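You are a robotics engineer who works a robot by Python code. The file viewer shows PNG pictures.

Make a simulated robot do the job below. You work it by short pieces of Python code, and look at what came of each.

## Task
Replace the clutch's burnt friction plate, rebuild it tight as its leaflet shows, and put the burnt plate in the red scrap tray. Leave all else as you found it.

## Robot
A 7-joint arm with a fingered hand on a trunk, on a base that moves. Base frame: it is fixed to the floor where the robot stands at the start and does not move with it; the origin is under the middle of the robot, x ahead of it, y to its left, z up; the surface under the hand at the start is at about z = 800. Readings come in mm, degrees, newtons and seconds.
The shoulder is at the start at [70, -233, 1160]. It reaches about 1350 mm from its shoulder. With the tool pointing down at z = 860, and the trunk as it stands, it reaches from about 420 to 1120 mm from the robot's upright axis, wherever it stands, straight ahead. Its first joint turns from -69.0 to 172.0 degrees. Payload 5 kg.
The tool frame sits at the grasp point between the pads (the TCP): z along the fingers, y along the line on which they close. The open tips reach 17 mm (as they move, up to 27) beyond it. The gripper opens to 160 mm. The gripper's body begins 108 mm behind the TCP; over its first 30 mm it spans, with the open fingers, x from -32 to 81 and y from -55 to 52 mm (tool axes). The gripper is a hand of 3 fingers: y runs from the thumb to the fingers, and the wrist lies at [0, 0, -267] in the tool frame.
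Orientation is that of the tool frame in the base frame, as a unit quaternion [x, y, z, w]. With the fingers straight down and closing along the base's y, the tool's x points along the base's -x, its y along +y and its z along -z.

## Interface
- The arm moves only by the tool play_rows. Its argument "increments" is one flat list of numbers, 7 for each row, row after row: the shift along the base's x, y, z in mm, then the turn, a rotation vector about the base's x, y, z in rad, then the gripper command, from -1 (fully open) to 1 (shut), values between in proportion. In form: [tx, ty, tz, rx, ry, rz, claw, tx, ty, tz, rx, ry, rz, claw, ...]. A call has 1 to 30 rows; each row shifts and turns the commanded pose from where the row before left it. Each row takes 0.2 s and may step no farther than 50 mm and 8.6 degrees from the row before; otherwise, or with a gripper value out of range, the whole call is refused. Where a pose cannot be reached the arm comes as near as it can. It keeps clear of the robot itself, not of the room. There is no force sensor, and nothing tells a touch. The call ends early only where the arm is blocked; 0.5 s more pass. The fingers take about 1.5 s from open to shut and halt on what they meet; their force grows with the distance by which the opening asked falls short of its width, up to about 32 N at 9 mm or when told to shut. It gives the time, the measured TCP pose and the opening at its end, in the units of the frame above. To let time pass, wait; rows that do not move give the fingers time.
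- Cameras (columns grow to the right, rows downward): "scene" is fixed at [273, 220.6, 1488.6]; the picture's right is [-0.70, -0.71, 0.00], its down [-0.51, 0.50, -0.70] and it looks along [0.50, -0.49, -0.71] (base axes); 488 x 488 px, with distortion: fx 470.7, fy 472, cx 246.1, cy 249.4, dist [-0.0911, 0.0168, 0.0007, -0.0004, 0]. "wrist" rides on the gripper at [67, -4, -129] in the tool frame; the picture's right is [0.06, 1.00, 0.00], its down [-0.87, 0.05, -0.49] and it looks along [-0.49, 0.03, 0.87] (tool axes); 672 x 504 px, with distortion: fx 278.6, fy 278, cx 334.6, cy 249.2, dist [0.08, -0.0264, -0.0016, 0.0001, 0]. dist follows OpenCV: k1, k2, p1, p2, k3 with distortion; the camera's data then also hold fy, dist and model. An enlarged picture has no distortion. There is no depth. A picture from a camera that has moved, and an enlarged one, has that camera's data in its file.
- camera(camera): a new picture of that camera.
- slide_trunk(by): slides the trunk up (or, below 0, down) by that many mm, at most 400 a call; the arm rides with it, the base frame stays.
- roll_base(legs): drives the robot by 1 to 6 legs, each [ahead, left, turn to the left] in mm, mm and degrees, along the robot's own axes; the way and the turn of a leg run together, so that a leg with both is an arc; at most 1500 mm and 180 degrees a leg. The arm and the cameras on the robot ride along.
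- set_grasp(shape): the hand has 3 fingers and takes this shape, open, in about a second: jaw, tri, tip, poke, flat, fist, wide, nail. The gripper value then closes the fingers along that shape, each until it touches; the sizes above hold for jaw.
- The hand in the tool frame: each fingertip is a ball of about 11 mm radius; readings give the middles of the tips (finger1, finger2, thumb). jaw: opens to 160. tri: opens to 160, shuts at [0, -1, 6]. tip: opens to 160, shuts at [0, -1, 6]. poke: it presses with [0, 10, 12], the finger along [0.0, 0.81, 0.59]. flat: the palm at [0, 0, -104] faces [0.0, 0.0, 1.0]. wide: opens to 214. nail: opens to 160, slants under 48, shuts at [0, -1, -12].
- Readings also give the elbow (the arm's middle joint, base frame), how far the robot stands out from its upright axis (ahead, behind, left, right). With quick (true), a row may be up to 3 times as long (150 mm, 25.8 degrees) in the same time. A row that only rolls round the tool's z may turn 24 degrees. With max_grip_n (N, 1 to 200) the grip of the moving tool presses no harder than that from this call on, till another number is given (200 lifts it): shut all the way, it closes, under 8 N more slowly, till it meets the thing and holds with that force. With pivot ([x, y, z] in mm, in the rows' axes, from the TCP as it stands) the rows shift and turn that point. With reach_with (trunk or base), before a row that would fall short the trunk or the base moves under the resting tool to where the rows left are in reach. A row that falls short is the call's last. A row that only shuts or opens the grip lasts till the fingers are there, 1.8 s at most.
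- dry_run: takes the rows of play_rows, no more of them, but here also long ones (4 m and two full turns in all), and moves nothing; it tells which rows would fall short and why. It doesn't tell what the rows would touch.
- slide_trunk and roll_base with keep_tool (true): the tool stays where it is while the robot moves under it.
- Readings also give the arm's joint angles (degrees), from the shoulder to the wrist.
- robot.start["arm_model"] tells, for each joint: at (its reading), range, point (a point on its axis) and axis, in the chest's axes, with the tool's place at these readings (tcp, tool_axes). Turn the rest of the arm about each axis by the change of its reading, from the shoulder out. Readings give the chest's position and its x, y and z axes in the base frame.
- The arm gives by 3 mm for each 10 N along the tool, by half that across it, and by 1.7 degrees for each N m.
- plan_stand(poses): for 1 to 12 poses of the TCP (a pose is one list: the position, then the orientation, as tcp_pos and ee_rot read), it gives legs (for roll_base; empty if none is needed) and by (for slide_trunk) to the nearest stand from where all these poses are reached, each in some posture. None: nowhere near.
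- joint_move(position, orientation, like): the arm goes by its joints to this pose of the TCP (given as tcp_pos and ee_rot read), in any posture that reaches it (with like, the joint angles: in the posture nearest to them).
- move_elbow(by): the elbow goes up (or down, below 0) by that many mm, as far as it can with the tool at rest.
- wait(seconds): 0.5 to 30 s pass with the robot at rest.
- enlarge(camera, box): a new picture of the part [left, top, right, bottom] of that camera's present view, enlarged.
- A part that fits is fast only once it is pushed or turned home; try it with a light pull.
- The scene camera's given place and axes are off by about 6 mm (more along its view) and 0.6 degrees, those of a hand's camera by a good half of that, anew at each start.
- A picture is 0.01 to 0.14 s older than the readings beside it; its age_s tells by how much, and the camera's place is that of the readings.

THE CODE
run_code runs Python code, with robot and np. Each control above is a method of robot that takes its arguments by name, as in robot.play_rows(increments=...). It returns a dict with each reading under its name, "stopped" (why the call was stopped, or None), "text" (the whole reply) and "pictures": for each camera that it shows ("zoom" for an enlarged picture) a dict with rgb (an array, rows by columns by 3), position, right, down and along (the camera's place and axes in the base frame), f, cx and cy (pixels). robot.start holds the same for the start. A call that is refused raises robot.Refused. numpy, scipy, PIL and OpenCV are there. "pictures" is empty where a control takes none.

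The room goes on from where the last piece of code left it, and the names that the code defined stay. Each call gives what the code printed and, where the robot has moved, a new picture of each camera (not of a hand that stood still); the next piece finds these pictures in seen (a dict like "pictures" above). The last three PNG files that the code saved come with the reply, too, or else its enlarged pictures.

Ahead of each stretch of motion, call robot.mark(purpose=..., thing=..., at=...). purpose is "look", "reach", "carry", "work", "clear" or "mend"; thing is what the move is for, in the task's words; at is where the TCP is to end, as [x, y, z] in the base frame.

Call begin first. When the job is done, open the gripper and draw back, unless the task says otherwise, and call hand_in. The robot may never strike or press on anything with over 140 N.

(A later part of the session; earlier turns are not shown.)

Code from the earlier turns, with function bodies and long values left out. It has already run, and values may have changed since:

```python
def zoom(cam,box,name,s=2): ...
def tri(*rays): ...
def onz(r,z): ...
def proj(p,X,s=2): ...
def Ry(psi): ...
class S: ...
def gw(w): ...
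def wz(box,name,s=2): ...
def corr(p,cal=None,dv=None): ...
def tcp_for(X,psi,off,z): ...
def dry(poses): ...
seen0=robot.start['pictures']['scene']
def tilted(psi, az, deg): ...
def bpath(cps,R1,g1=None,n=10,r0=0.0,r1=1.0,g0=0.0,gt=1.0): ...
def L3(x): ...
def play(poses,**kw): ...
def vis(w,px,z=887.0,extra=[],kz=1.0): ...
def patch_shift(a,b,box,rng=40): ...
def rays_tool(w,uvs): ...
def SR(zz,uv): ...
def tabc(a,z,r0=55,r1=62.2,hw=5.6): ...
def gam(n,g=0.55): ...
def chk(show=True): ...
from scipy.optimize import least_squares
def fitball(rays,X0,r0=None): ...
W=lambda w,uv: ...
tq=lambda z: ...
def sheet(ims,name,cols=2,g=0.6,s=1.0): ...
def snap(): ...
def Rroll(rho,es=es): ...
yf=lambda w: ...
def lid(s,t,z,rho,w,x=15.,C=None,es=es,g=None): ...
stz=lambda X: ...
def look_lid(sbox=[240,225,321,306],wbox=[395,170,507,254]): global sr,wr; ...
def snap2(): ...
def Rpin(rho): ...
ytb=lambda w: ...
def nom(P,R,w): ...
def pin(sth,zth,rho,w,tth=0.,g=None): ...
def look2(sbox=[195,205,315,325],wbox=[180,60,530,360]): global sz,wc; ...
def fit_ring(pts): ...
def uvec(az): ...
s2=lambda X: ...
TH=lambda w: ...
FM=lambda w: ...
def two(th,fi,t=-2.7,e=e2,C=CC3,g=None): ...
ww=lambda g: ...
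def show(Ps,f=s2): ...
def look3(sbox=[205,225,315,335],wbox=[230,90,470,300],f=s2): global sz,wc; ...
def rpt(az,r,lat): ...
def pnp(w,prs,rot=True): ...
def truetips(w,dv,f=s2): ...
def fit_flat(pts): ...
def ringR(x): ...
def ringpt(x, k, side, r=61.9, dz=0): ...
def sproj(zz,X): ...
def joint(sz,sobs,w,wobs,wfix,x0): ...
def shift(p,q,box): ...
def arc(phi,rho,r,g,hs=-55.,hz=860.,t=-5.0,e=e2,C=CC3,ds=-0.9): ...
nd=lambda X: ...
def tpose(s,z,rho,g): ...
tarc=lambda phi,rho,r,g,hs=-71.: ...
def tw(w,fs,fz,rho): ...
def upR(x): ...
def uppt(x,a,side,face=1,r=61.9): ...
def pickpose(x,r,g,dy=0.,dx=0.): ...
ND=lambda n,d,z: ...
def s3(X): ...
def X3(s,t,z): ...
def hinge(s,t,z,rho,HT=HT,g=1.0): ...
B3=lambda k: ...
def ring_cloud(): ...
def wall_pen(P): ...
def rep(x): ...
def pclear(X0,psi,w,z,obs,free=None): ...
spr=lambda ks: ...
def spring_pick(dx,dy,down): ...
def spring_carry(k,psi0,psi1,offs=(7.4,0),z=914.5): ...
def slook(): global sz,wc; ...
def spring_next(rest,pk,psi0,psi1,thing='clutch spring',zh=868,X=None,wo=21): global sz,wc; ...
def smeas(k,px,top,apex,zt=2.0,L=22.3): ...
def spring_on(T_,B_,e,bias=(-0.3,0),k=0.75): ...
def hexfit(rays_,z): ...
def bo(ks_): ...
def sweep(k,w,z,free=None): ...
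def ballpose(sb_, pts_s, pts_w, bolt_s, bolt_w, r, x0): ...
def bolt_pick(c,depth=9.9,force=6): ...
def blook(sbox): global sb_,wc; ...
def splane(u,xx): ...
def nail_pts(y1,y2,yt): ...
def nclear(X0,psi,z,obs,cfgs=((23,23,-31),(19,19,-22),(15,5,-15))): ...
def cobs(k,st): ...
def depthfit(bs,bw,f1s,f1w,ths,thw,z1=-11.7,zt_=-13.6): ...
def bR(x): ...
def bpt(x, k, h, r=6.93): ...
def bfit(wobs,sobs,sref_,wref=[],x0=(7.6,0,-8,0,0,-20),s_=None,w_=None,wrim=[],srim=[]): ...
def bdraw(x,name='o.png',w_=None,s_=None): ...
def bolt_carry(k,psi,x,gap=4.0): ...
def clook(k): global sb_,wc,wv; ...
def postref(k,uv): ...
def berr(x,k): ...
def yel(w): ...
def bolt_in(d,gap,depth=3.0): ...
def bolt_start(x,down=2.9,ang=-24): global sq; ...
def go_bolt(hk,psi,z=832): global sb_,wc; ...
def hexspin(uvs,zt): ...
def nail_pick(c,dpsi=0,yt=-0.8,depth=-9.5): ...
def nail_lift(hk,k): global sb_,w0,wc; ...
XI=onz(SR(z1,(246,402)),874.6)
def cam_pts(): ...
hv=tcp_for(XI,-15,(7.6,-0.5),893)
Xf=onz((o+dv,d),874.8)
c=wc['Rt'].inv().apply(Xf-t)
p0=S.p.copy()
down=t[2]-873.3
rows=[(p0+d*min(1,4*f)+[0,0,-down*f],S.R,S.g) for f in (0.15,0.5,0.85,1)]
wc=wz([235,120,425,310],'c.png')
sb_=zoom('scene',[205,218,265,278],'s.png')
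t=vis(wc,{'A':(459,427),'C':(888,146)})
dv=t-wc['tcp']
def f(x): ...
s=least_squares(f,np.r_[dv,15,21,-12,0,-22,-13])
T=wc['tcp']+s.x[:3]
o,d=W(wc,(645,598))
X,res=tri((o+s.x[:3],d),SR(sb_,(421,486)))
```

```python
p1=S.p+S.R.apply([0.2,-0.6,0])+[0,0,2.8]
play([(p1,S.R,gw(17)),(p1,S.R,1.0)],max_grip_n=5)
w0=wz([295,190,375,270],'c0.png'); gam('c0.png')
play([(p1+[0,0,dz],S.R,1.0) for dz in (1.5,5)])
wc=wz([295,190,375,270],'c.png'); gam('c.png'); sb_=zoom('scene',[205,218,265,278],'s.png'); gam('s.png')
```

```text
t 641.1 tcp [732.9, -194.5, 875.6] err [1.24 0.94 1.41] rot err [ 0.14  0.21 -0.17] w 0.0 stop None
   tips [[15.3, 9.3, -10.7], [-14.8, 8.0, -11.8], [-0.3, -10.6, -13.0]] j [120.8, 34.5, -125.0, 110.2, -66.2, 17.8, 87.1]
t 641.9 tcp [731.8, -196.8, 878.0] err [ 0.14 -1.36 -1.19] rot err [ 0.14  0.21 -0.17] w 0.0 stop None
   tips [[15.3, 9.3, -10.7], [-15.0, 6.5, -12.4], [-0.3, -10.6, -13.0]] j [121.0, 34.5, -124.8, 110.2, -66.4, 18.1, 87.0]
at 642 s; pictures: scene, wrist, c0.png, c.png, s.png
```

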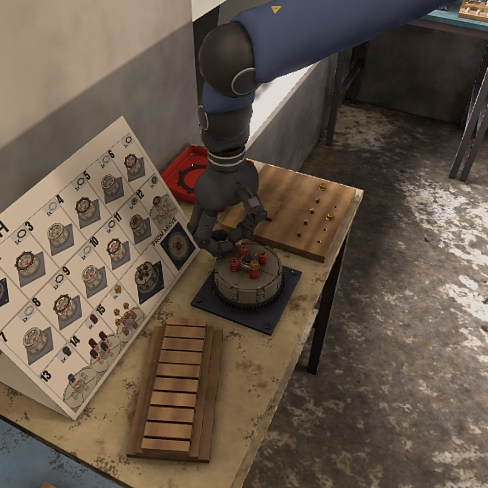

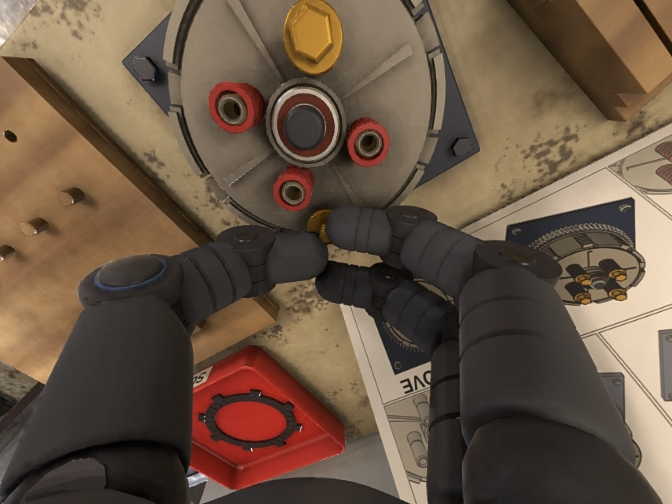

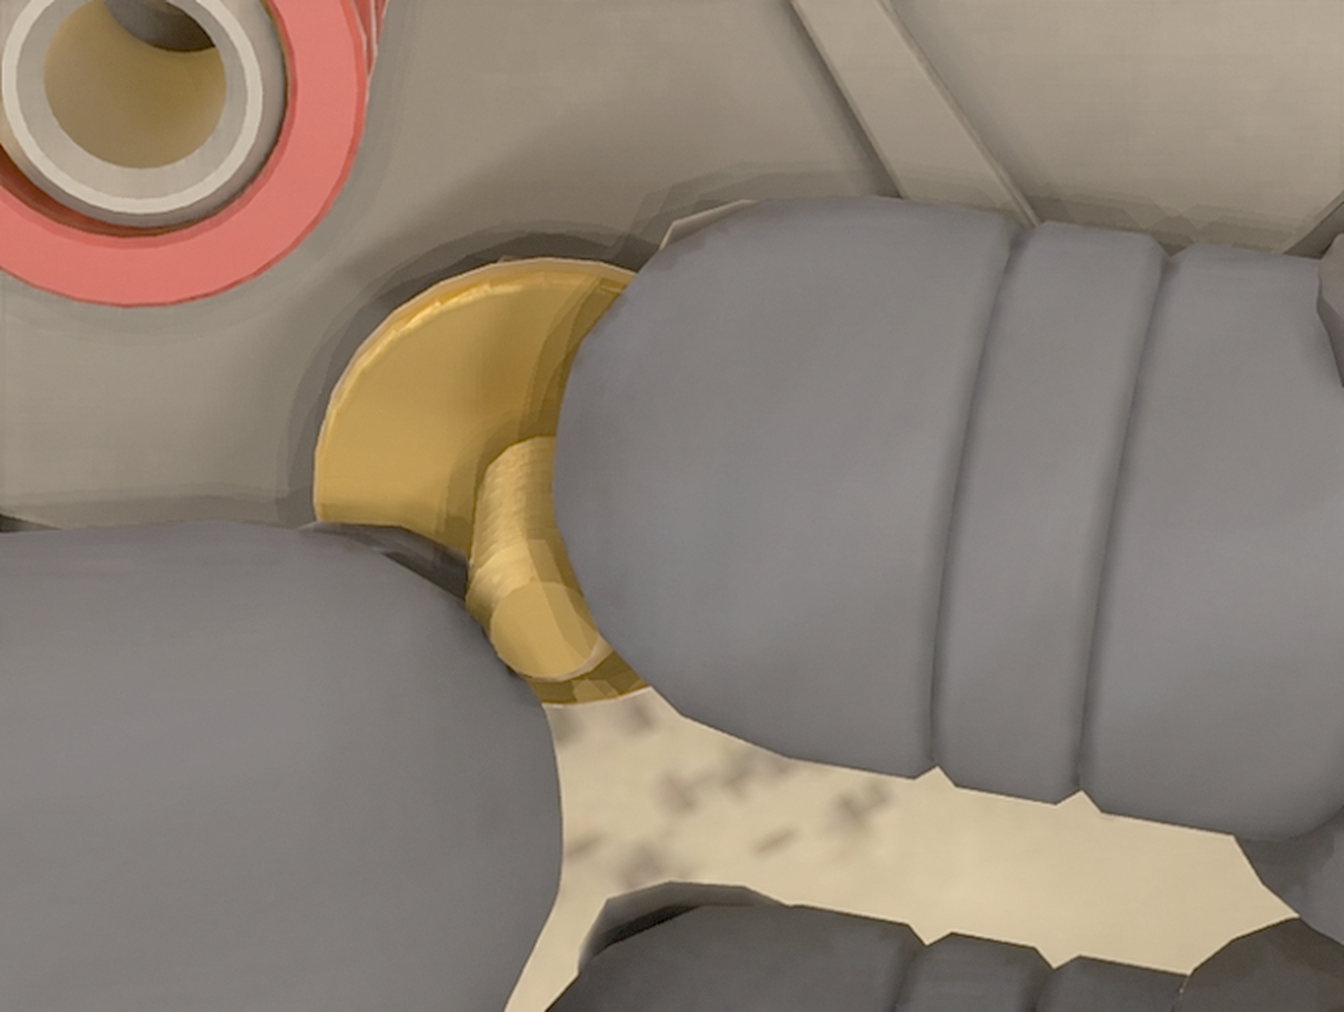

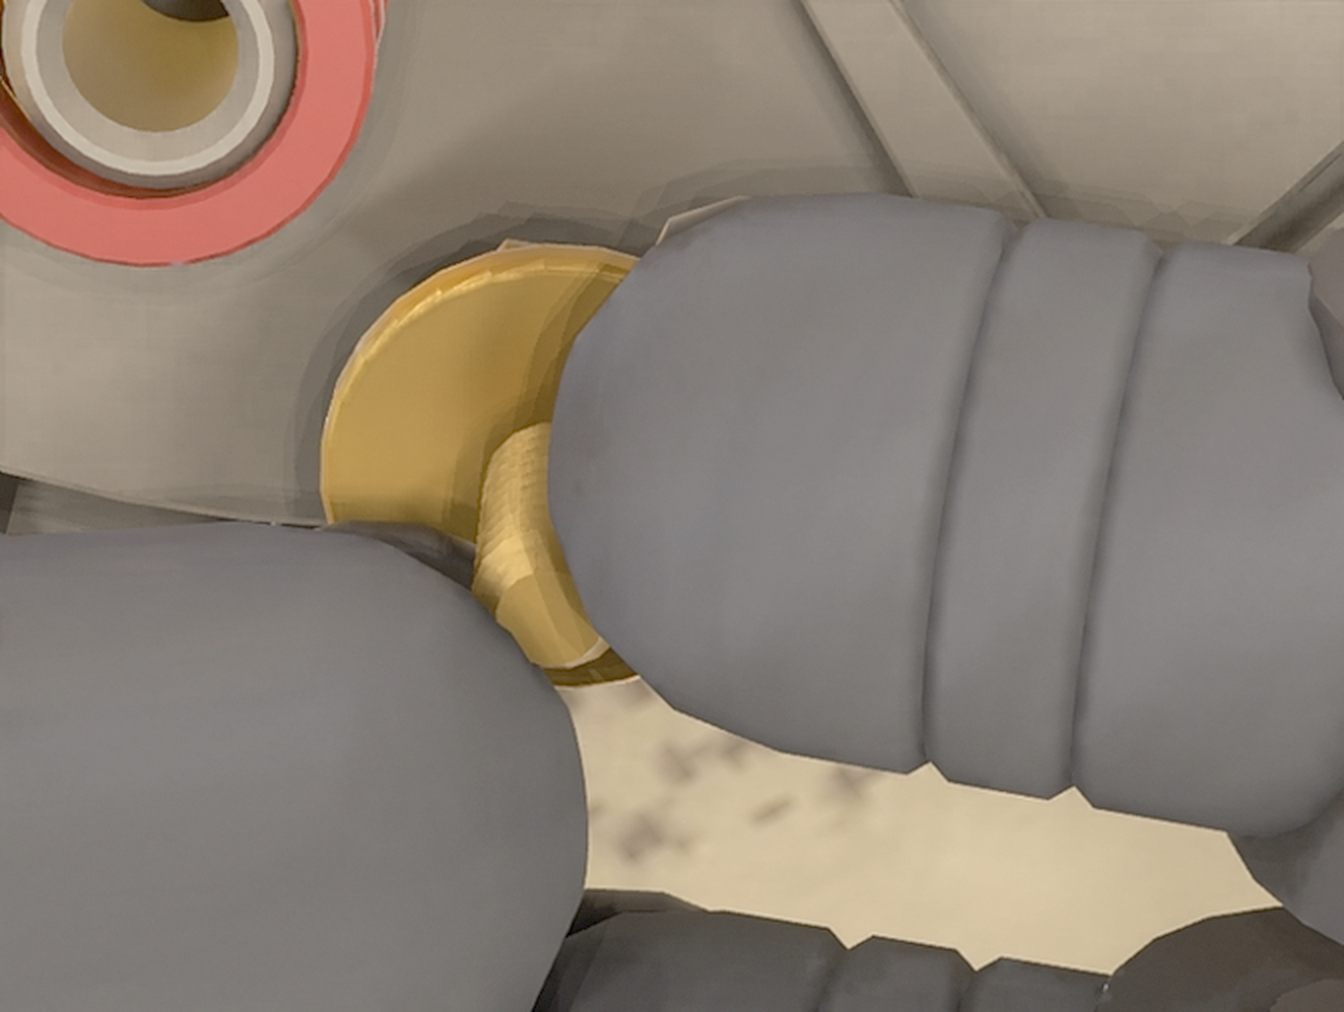

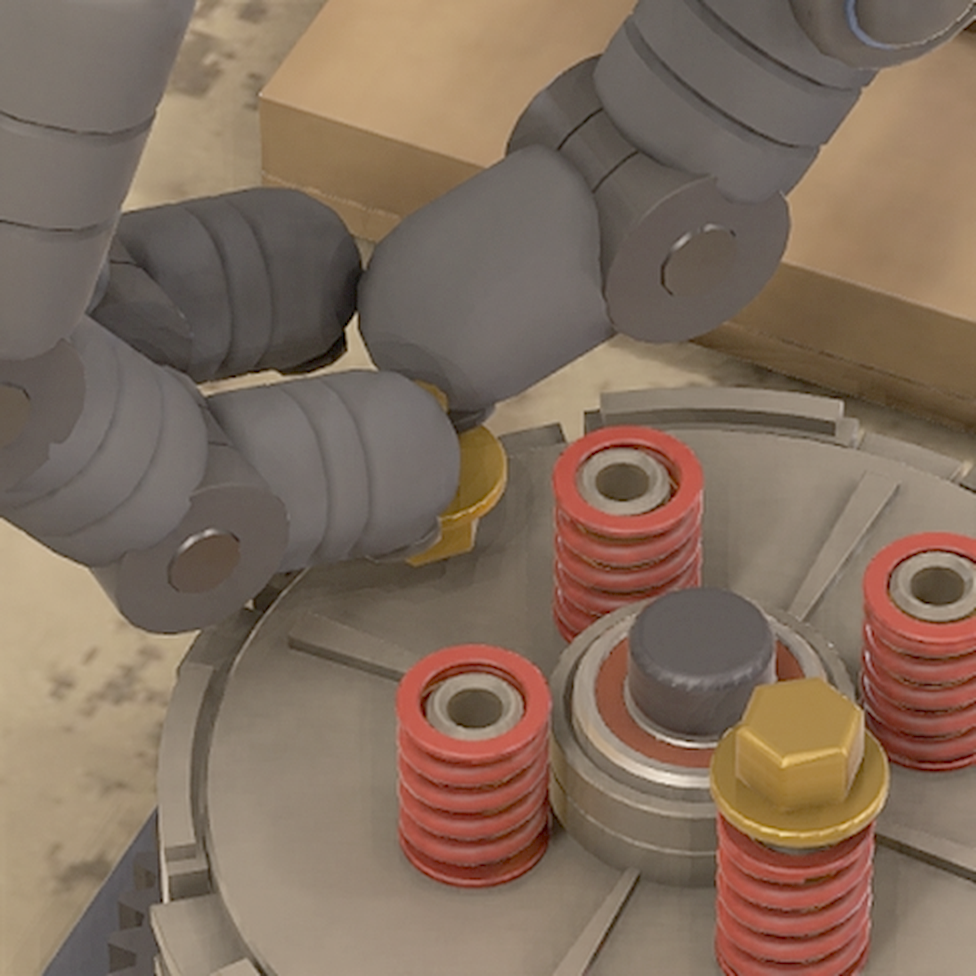

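```python
w1=wc; r=robot.wait(seconds=1.0); S.last=r; print(r['fingertips'])
wc=wz([295,190,375,270],'c.png'); gam('c.png'); sb_=zoom('scene',[215,228,255,268],'s.png'); gam('s.png')
print(patch_shift(w1,wc,(310,230,560,450),rng=40))
```

```text
[[15.3, 9.3, -10.7], [-15.1, 4.9, -12.1], [-0.3, -10.6, -13.0]]
(-13, -2, 0.99)
at 643 s; pictures: scene, wrist, c.png, s.png
```

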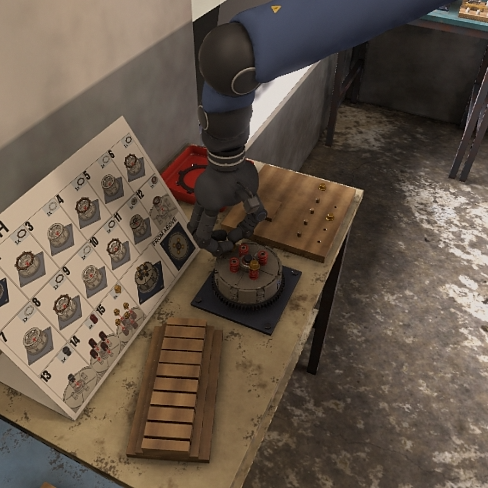

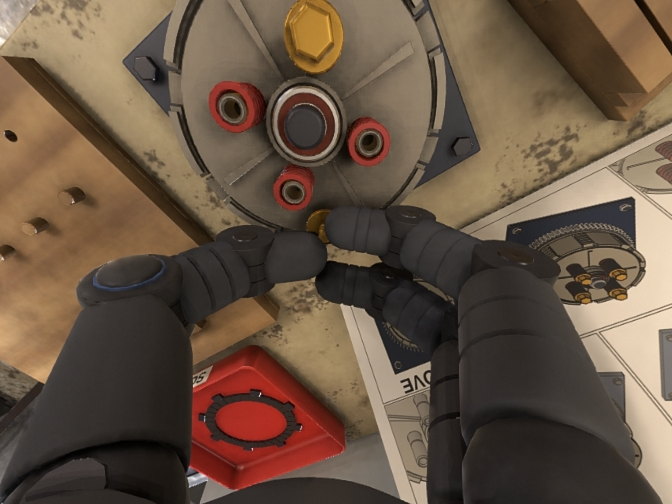

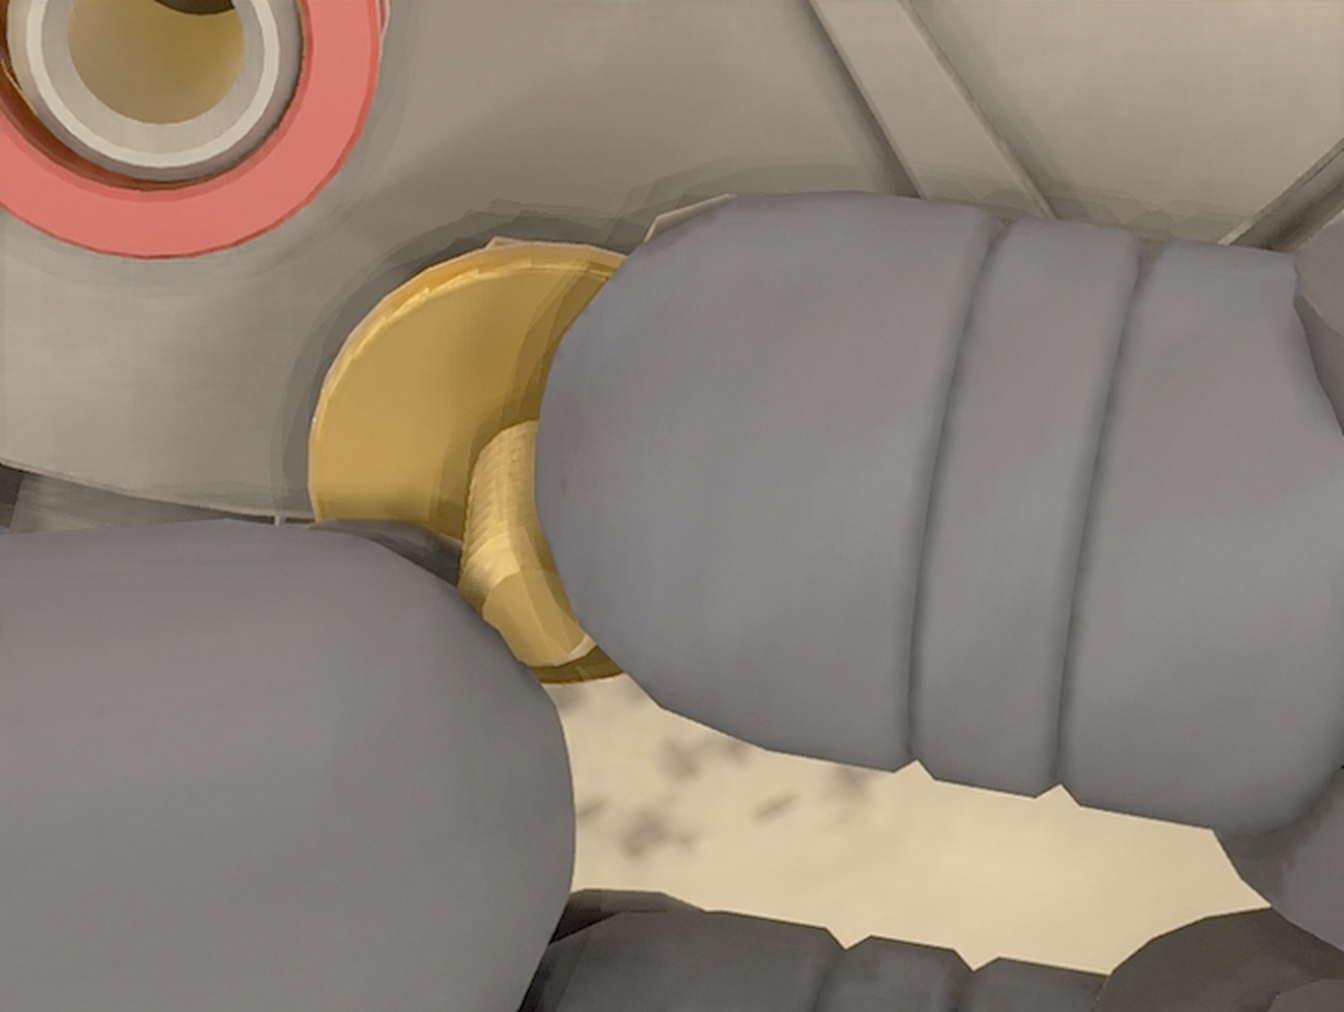

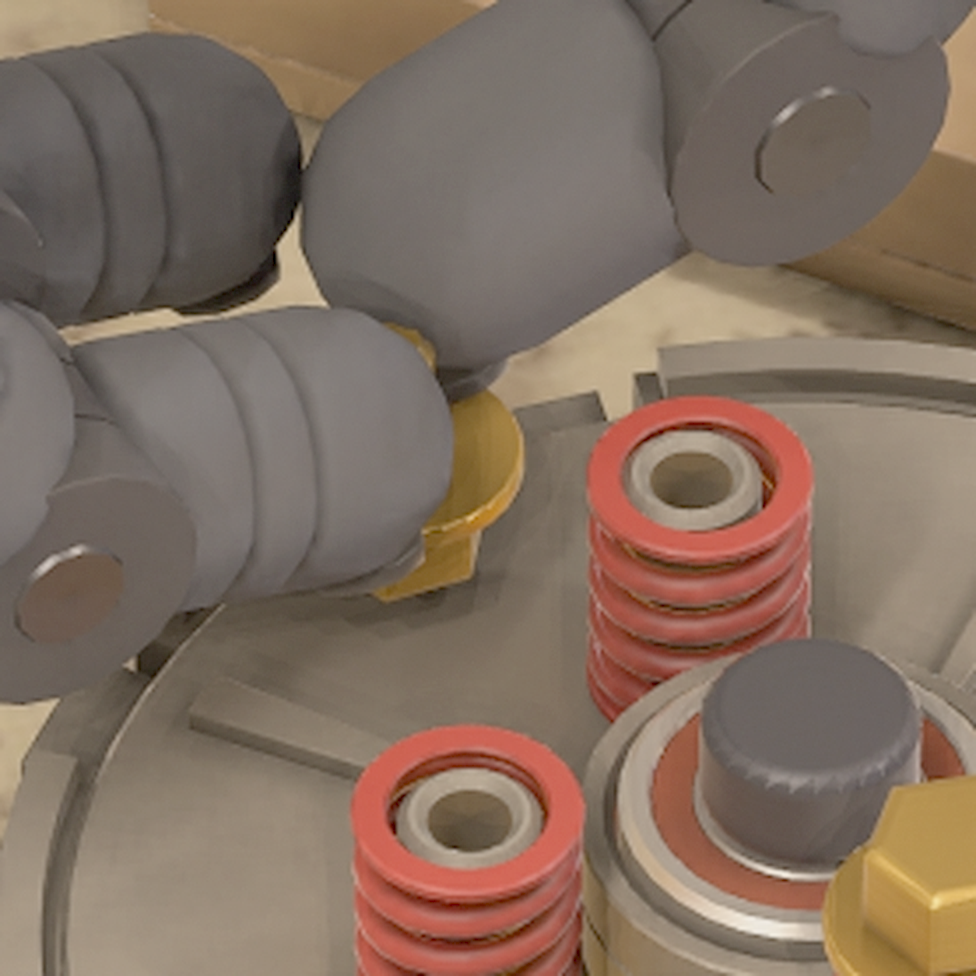

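```python
Rl=tilted(-15,165,54); XL=np.array([826,-449,817.8])
hp=np.concatenate(list(nail_pts(9,5,-10.5).values())); hl=Rl.apply(hp)
bolt=np.array([[7.8+r*np.cos(a),-1+r*np.sin(a),z_] for a in np.linspace(0,6.28,24) for r,z_ in ((6.6,11.8),(9.5,3.8))]); bl=Rl.apply(bolt)
print('hand lowest',hl[:,2].min().round(1),'bolt lowest',bl[:,2].min().round(1),'camera',Rl.apply([[80,-4,-120],[92,-4,-146]])[:,2])
pe=XL-Rl.apply([7.8,-1,4]); pe[2]=817.8-min(hl[:,2].min(),bl[:,2].min())+6+2.0
p0=S.p.copy()
Ps=[(p0+[0,0,dz],S.R,1.0) for dz in (4,13)]
S_p=S.p; S.p=Ps[-1][0]; Ps+=bpath([p0+[5,-5,55],p0+[50,-130,50],pe+[0,10,70],pe],Rl,n=17,r0=0.2,r1=0.9); S.p=S_p
for p,R,g in Ps: print(np.round(p),round((p+R.apply(np.r_[bolt,hp]))[:,2].min()),np.round(p+R.apply([80,-4,-120])))
dry(Ps)
```

```text
hand lowest -17.6 bolt lowest -18.6 camera [ 5.81 11.39]
[ 732. -195.  883.] 871 [ 653. -179. 1003.]
[ 732. -195.  892.] 880 [ 653. -179. 1012.]
[ 732. -197.  897.] 885 [ 654. -180. 1017.]
[ 734. -200.  903.] 891 [ 656. -183. 1023.]
[ 737. -207.  909.] 897 [ 659. -190. 1029.]
[ 742. -219.  914.] 902 [ 661. -201. 1032.]
[ 748. -235.  918.] 905 [ 660. -216. 1031.]
[ 757. -256.  921.] 907 [ 661. -235. 1027.]
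[ 766. -281.  922.] 907 [ 662. -257. 1019.]
[ 776. -308.  921.] 905 [ 664. -282. 1007.]
[ 787. -336.  917.] 900 [ 667. -308.  992.]
[ 797. -363.  912.] 894 [ 670. -333.  974.]
[ 806. -387.  904.] 886 [ 674. -356.  954.]
[ 814. -408.  895.] 877 [ 678. -375.  932.]
[ 820. -424.  885.] 866 [ 682. -391.  910.]
[ 824. -435.  874.] 855 [ 684. -402.  889.]
[ 826. -443.  862.] 844 [ 686. -409.  870.]
[ 827. -447.  852.] 834 [ 687. -413.  858.]
[ 828. -448.  844.] 826 [ 687. -415.  850.]
every row is in reach
fingertips at the last pose, as now bent (base frame): [[813.0, -435.0, 839.0], [828.0, -444.0, 864.0], [814.0, -457.0, 852.0]]
at 643 s; pictures: scene, wrist
```

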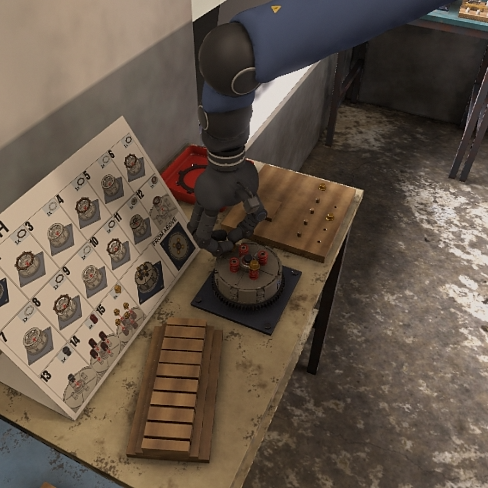

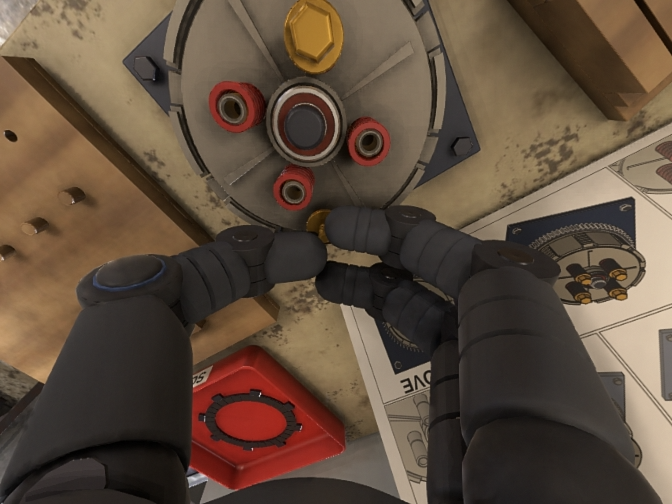

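```python
for p,R,g in Ps: print(np.round(p,1), np.round(R.apply([0,0,1]),2), g)
robot.mark(purpose='mend',thing='clutch bolt',at=L3(pe))
play(Ps)
print(S.last['text'])
u,v=proj(corr(seen0),np.array([826,-449,830.]),1)[0]
wc=wz([275,170,395,290],'c.png'); gam('c.png'); sb_=zoom('scene',[int(u)-40,int(v)-45,int(u)+40,int(v)+35],'s.png'); gam('s.png')
```

```text
[ 731.7 -195.4  883.2] [ 0. -0. -1.] 1.0
[ 731.7 -195.4  892.2] [ 0. -0. -1.] 1.0
[ 732.5 -196.6  896.9] [ 0. -0. -1.] 1.0
[ 734.2 -200.2  902.6] [ 0. -0. -1.] 1.0
[ 737.3 -207.3  908.5] [ 0. -0. -1.] 1.0
[ 742.  -218.9  913.9] [ 0.03 -0.01 -1.  ] 1.0
[ 748.4 -235.3  918.2] [ 0.08 -0.02 -1.  ] 1.0
[ 756.5 -256.3  920.9] [ 0.15 -0.04 -0.99] 1.0
[ 766.  -281.   921.7] [ 0.24 -0.06 -0.97] 1.0
[ 776.3 -308.1  920.5] [ 0.32 -0.09 -0.94] 1.0
[ 786.9 -335.9  917.2] [ 0.41 -0.11 -0.91] 1.0
[ 797.1 -362.7  911.7] [ 0.49 -0.13 -0.86] 1.0
[ 806.3 -387.   904.3] [ 0.57 -0.15 -0.81] 1.0
[ 814.  -407.6  895.2] [ 0.64 -0.17 -0.75] 1.0
[ 819.9 -423.8  884.7] [ 0.7  -0.19 -0.69] 1.0
[ 823.9 -435.3  873.5] [ 0.74 -0.2  -0.64] 1.0
[ 826.3 -442.7  862.4] [ 0.77 -0.21 -0.6 ] 1.0
[ 827.3 -446.7  852.4] [ 0.78 -0.21 -0.59] 1.0
[ 827.6 -448.4  844.4] [ 0.78 -0.21 -0.59] 1.0
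t 647.8 tcp [827.6, -448.2, 845.3] err [0.04 0.18 0.91] rot err [-0.01  0.25 -0.12] w 0.0 stop None
   tips [[15.5, 8.1, -11.8], [-15.3, 5.2, -12.7], [0.9, -9.9, -14.3]] j [107.4, 65.6, -121.8, 121.5, -45.4, -51.0, 55.0]
time_s: 647.8
tcp_pos: [827.6, -448.2, 845.3]
ee_rot: [0.117, 0.884, -0.06, 0.448]
width: 0.0
shape: nail
fingertips: [[15.5, 8.1, -11.8], [-15.3, 5.2, -12.7], [0.9, -9.9, -14.3]]
joint angles: [107.4, 65.6, -121.8, 121.5, -45.4, -51.0, 55.0]
elbow: [325.0, -732.5, 1220.6]
joints allow a turn about the tool's z of: [120.0, -230.0]
trunk travel left (down, up): [-550.0, 390.0]
robot x, y, heading: [-2.2, 3.7, 0.2]
stands out: [850.0, 280.0, 280.0, 833.0]
chest position: [3.8, -6.4, 1159.7]
chest axes: [[1.0, 0.0025, -0.0036], [-0.0025, 1.0, 0.0053], [0.0036, -0.0053, 1.0]]
at 648 s; pictures: scene, wrist, c.png, s.png
```

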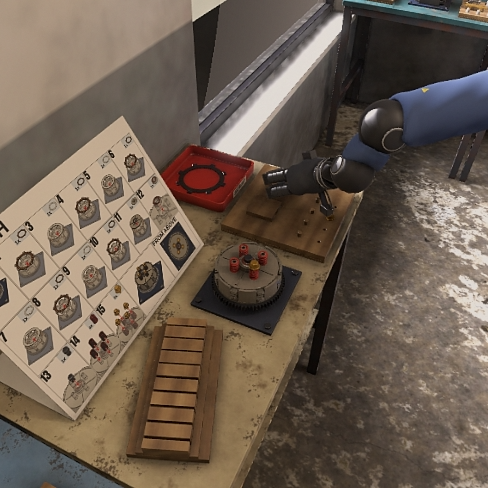

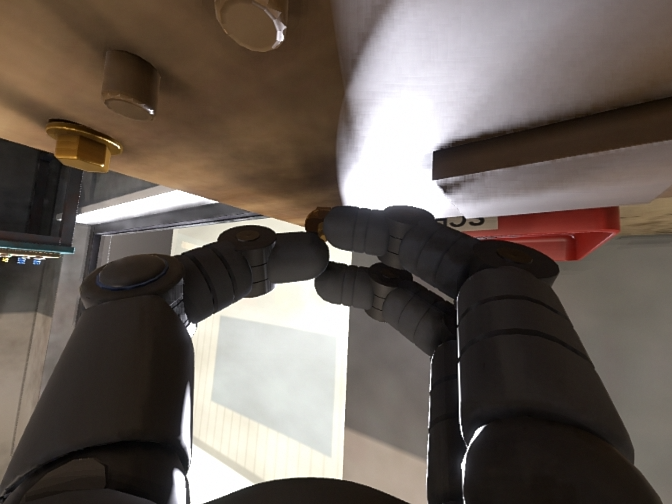

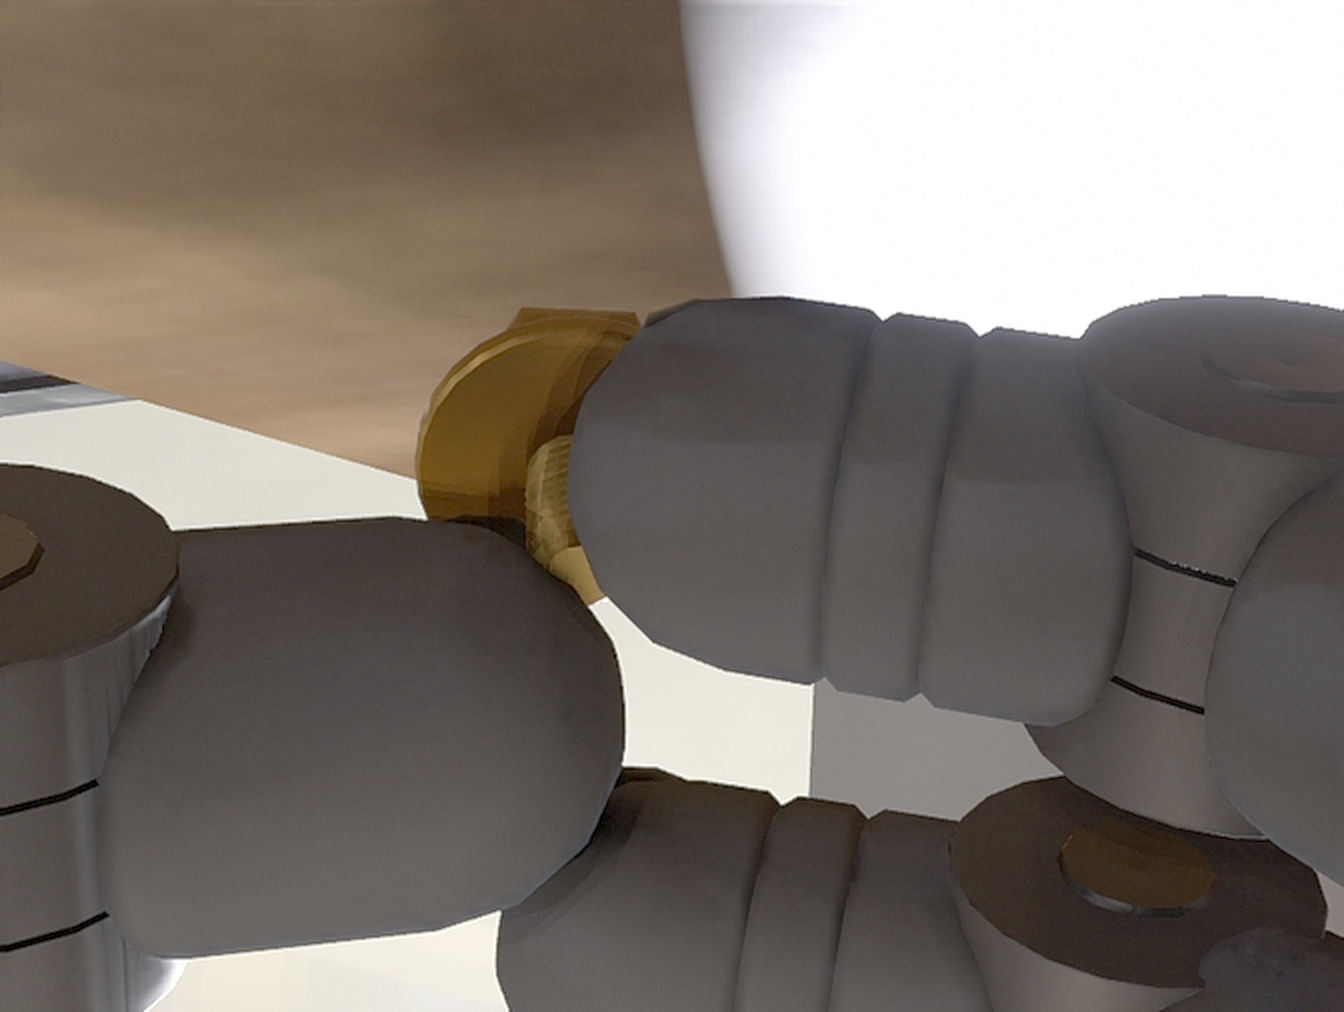

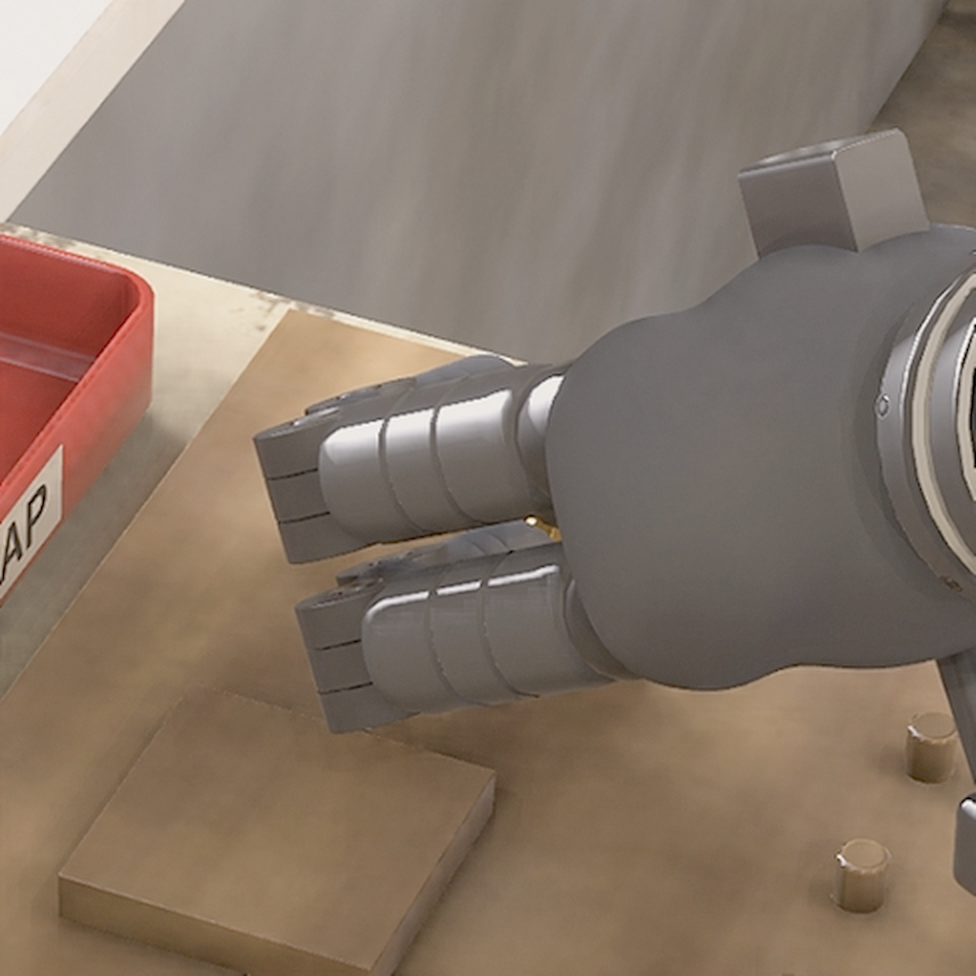

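```python
p0=S.p.copy(); Rl=S.R
robot.mark(purpose='mend',thing='clutch bolt',at=L3(p0-[0,0,5]))
play([(p0-[0,0,3],Rl,1.0),(p0-[0,0,5],Rl,1.0)])
p1=S.p.copy()
play([(p1,Rl,gw(16))])
w1=wz([275,170,395,290],'c0.png'); gam('c0.png')
print(S.last['text'][:300])
Rn=tilted(-15,165,30)
robot.mark(purpose='clear',thing='clutch bolt',at=L3(p1+[-8,2,20]))
play(bpath([p1+[-1,0,10],p1+[-8,2,20]],Rn,n=5,r0=0.2))
wc=wz([275,170,395,290],'c.png'); gam('c.png'); sb_=zoom('scene',[int(u)-40,int(v)-45,int(u)+40,int(v)+35],'s.png'); gam('s.png')
```

```text
t 648.5 tcp [828.5, -447.6, 840.6] err [0.94 0.78 1.21] rot err [ 0.09  0.24 -0.06] w 0.0 stop None
   tips [[15.5, 8.1, -11.8], [-15.3, 5.2, -12.7], [0.9, -9.9, -14.3]] j [106.8, 65.5, -121.9, 121.3, -44.6, -51.3, 54.5]
t 650.1 tcp [828.3, -447.6, 840.5] err [0.74 0.78 1.11] rot err [-0.01  0.25 -0.12] w 15.6 stop None
   tips [[15.3, 19.0, -12.3], [-15.2, 17.9, -12.3], [0.0, -19.3, -12.2]] j [106.8, 65.5, -121.9, 121.3, -44.6, -51.3, 54.5]
time_s: 650.1
tcp_pos: [828.3, -447.6, 840.5]
ee_rot: [0.117, 0.884, -0.06, 0.448]
width: 15.6
shape: nail
fingertips: [[15.3, 19.0, -12.3], [-15.2, 17.9, -12.3], [0.0, -19.3, -12.2]]
joint angles: [106.8, 65.5, -121.9, 121.3, -44.6, -51.3, 54.5]
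elbow: [328.3, -731.8, 1218.5]
joints allow a turn ab
t 652.0 tcp [819.6, -446.9, 859.6] err [ 0.04 -0.52  0.21] rot err [-0.05  0.08  0.11] w 15.9 stop None
   tips [[15.3, 19.0, -12.3], [-15.2, 18.5, -11.7], [0.0, -19.3, -12.2]] j [113.0, 60.3, -117.9, 112.4, -65.9, -20.1, 63.6]
at 652 s; pictures: scene, wrist, c0.png, c.png, s.png
```

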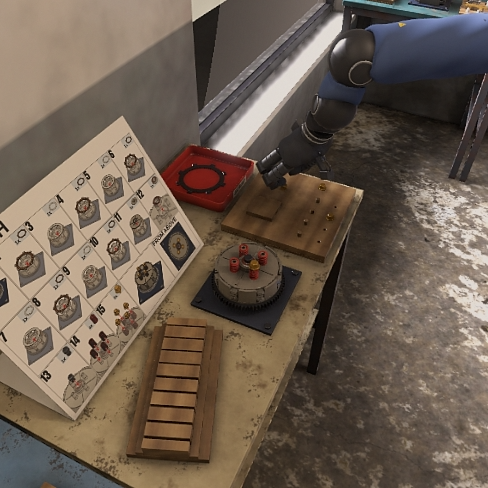

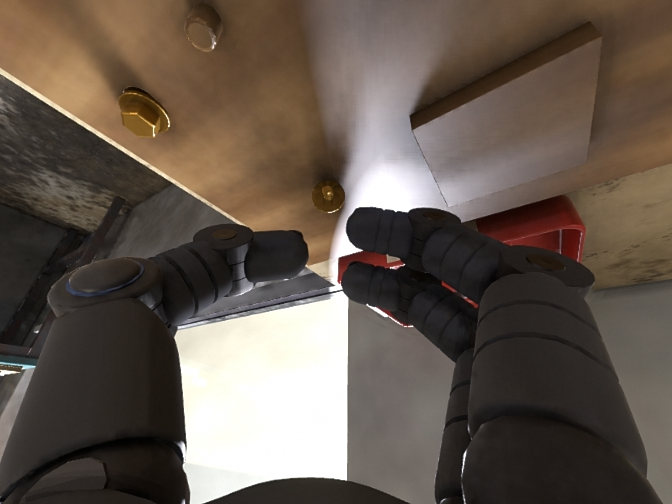

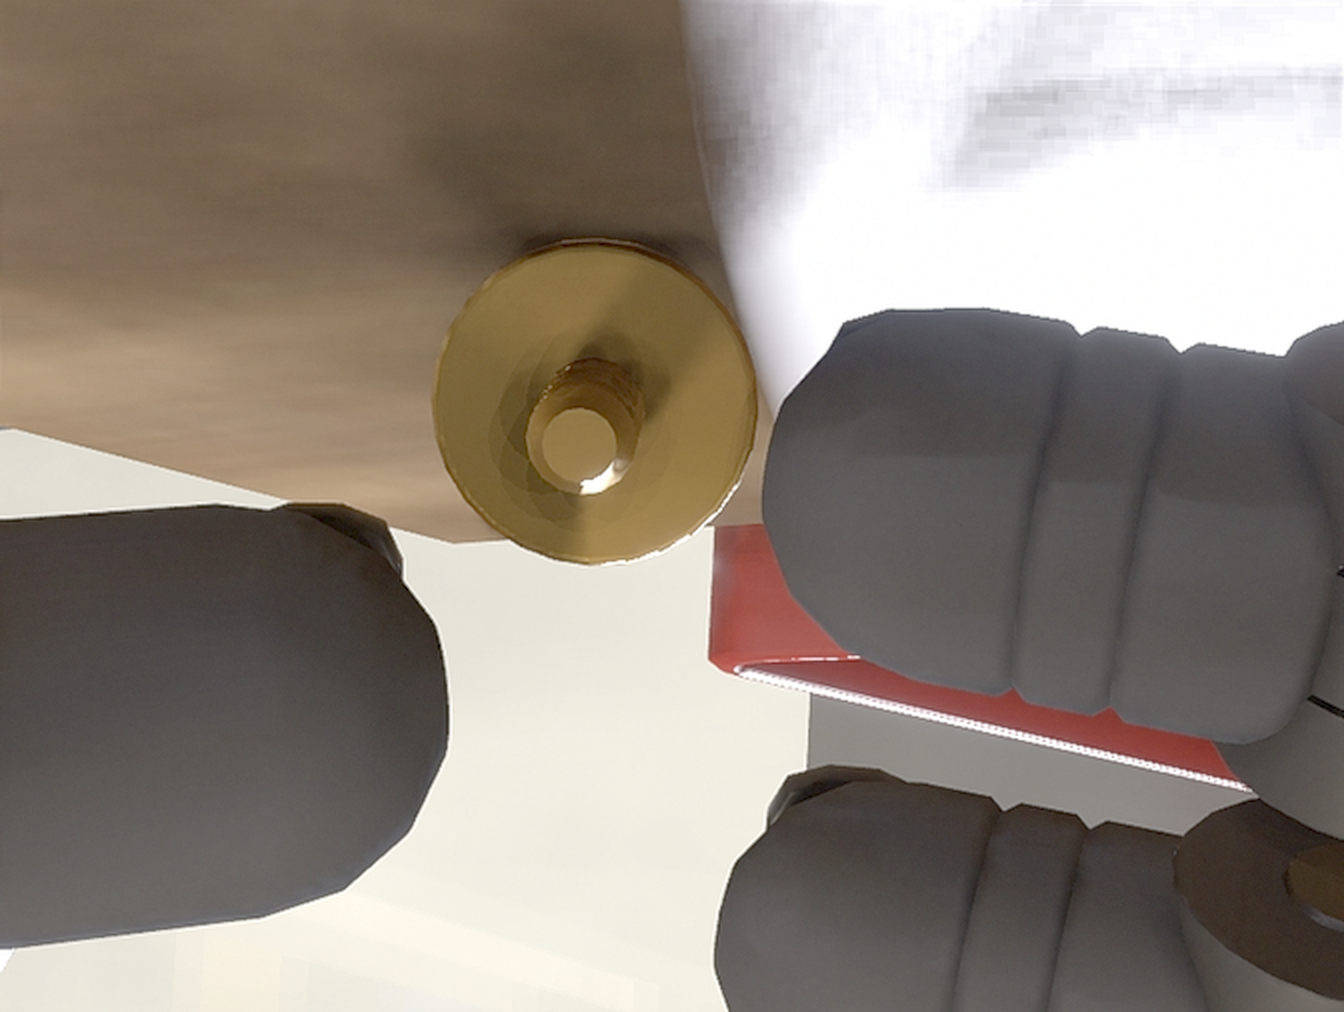

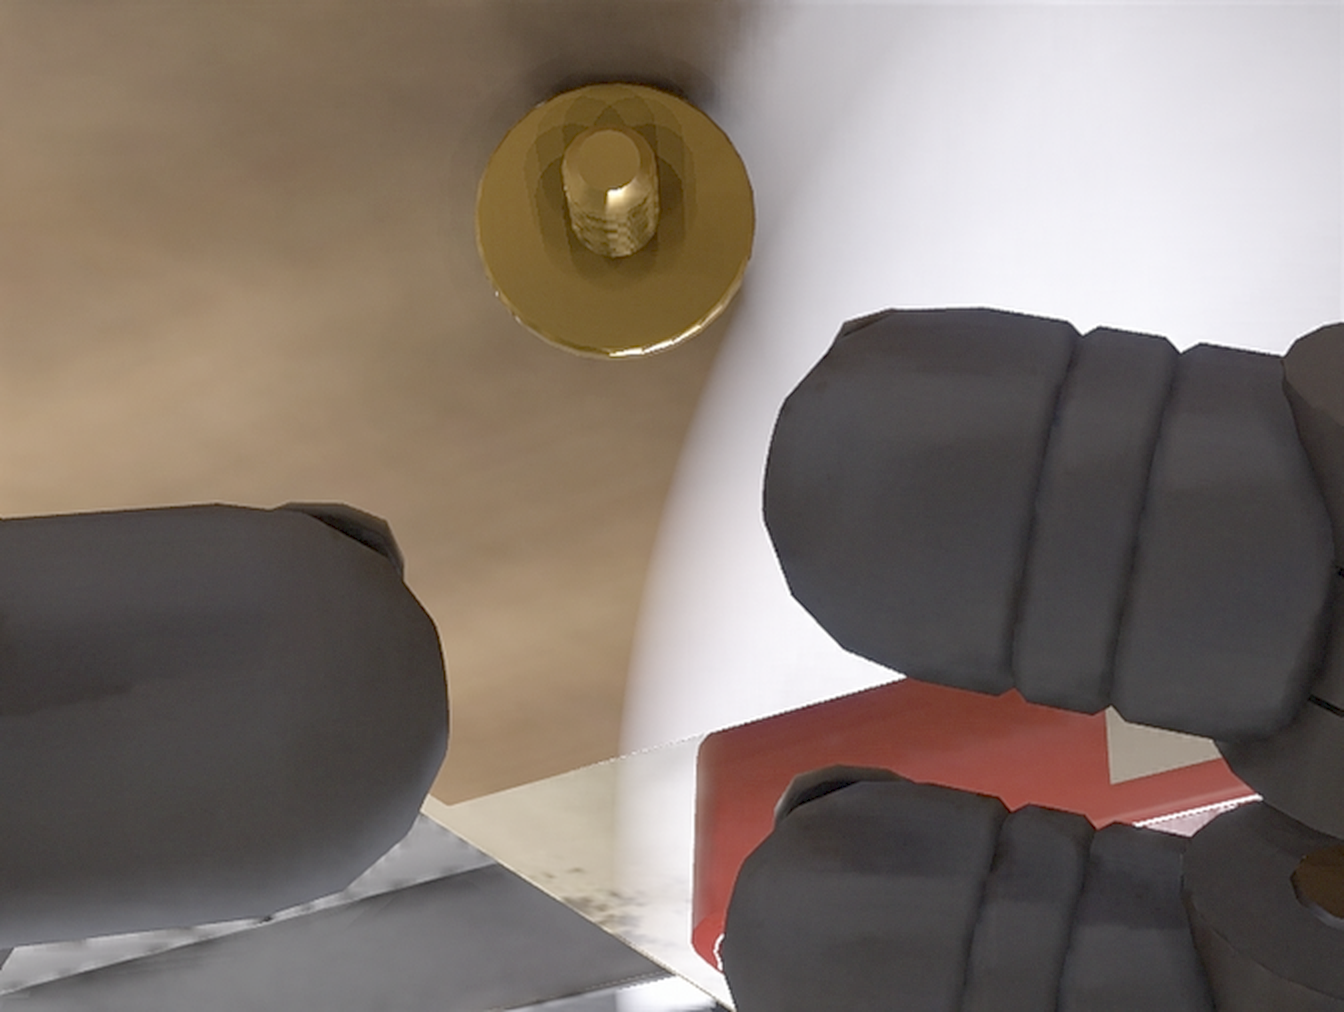

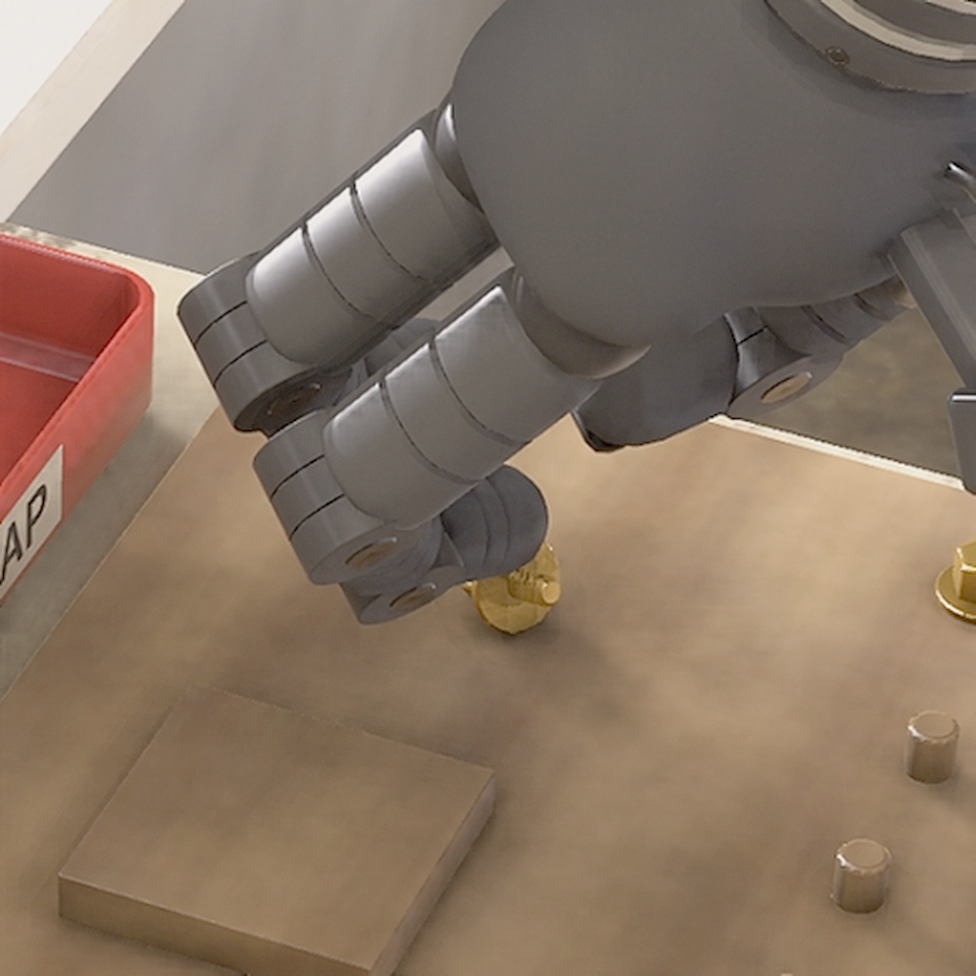

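```python
fl,r=tri(W(wc,(616,220)),W(w1,(595,402)),SR(sb_,(519,588)));print(fl,r)
tp,r=tri(W(wc,(609,160)),W(w1,(579,443)),SR(sb_,(550,592)));print(tp,r)
fl2,r=tri(W(wc,(616,220)),W(w1,(595,402)));tp2,r2=tri(W(wc,(609,160)),W(w1,(579,443)));print(fl2,r,tp2,r2)
d=tp2-fl2; print(np.linalg.norm(d),np.degrees(np.arctan2(d[1],d[0])),np.degrees(np.arcsin(d[2]/np.linalg.norm(d))))
# distance from apparent radius
for w,c,e in ((wc,(616,220),(754,220)),(w1,(595,402),(757,402))):
    o,d0=W(w,c);o,d1=W(w,e); a=np.arccos(d0@d1); D=9.4/np.tan(a); print(D,o+d0*D)
print(wc['tcp'],w1['tcp'])
```

```text
[ 819.72 -447.74  827.18] [1.04, 0.91, 1.76]
[ 810.2  -445.82  831.7 ] [0.31, 0.93, 1.15]
[ 820.72 -448.38  827.56] [0.31, 0.31] [ 809.76 -446.05  832.45] [0.33, 0.33]
12.230607145208037 167.98599783126033 23.56526296323949
163.21480413372493 [ 820.69 -448.05  827.66]
137.40542025232207 [ 818.35 -448.04  828.1 ]
[ 821.19 -447.53  859.3 ] [ 827.77 -449.43  839.43]
at 652 s; pictures: none, as the robot has not moved
```

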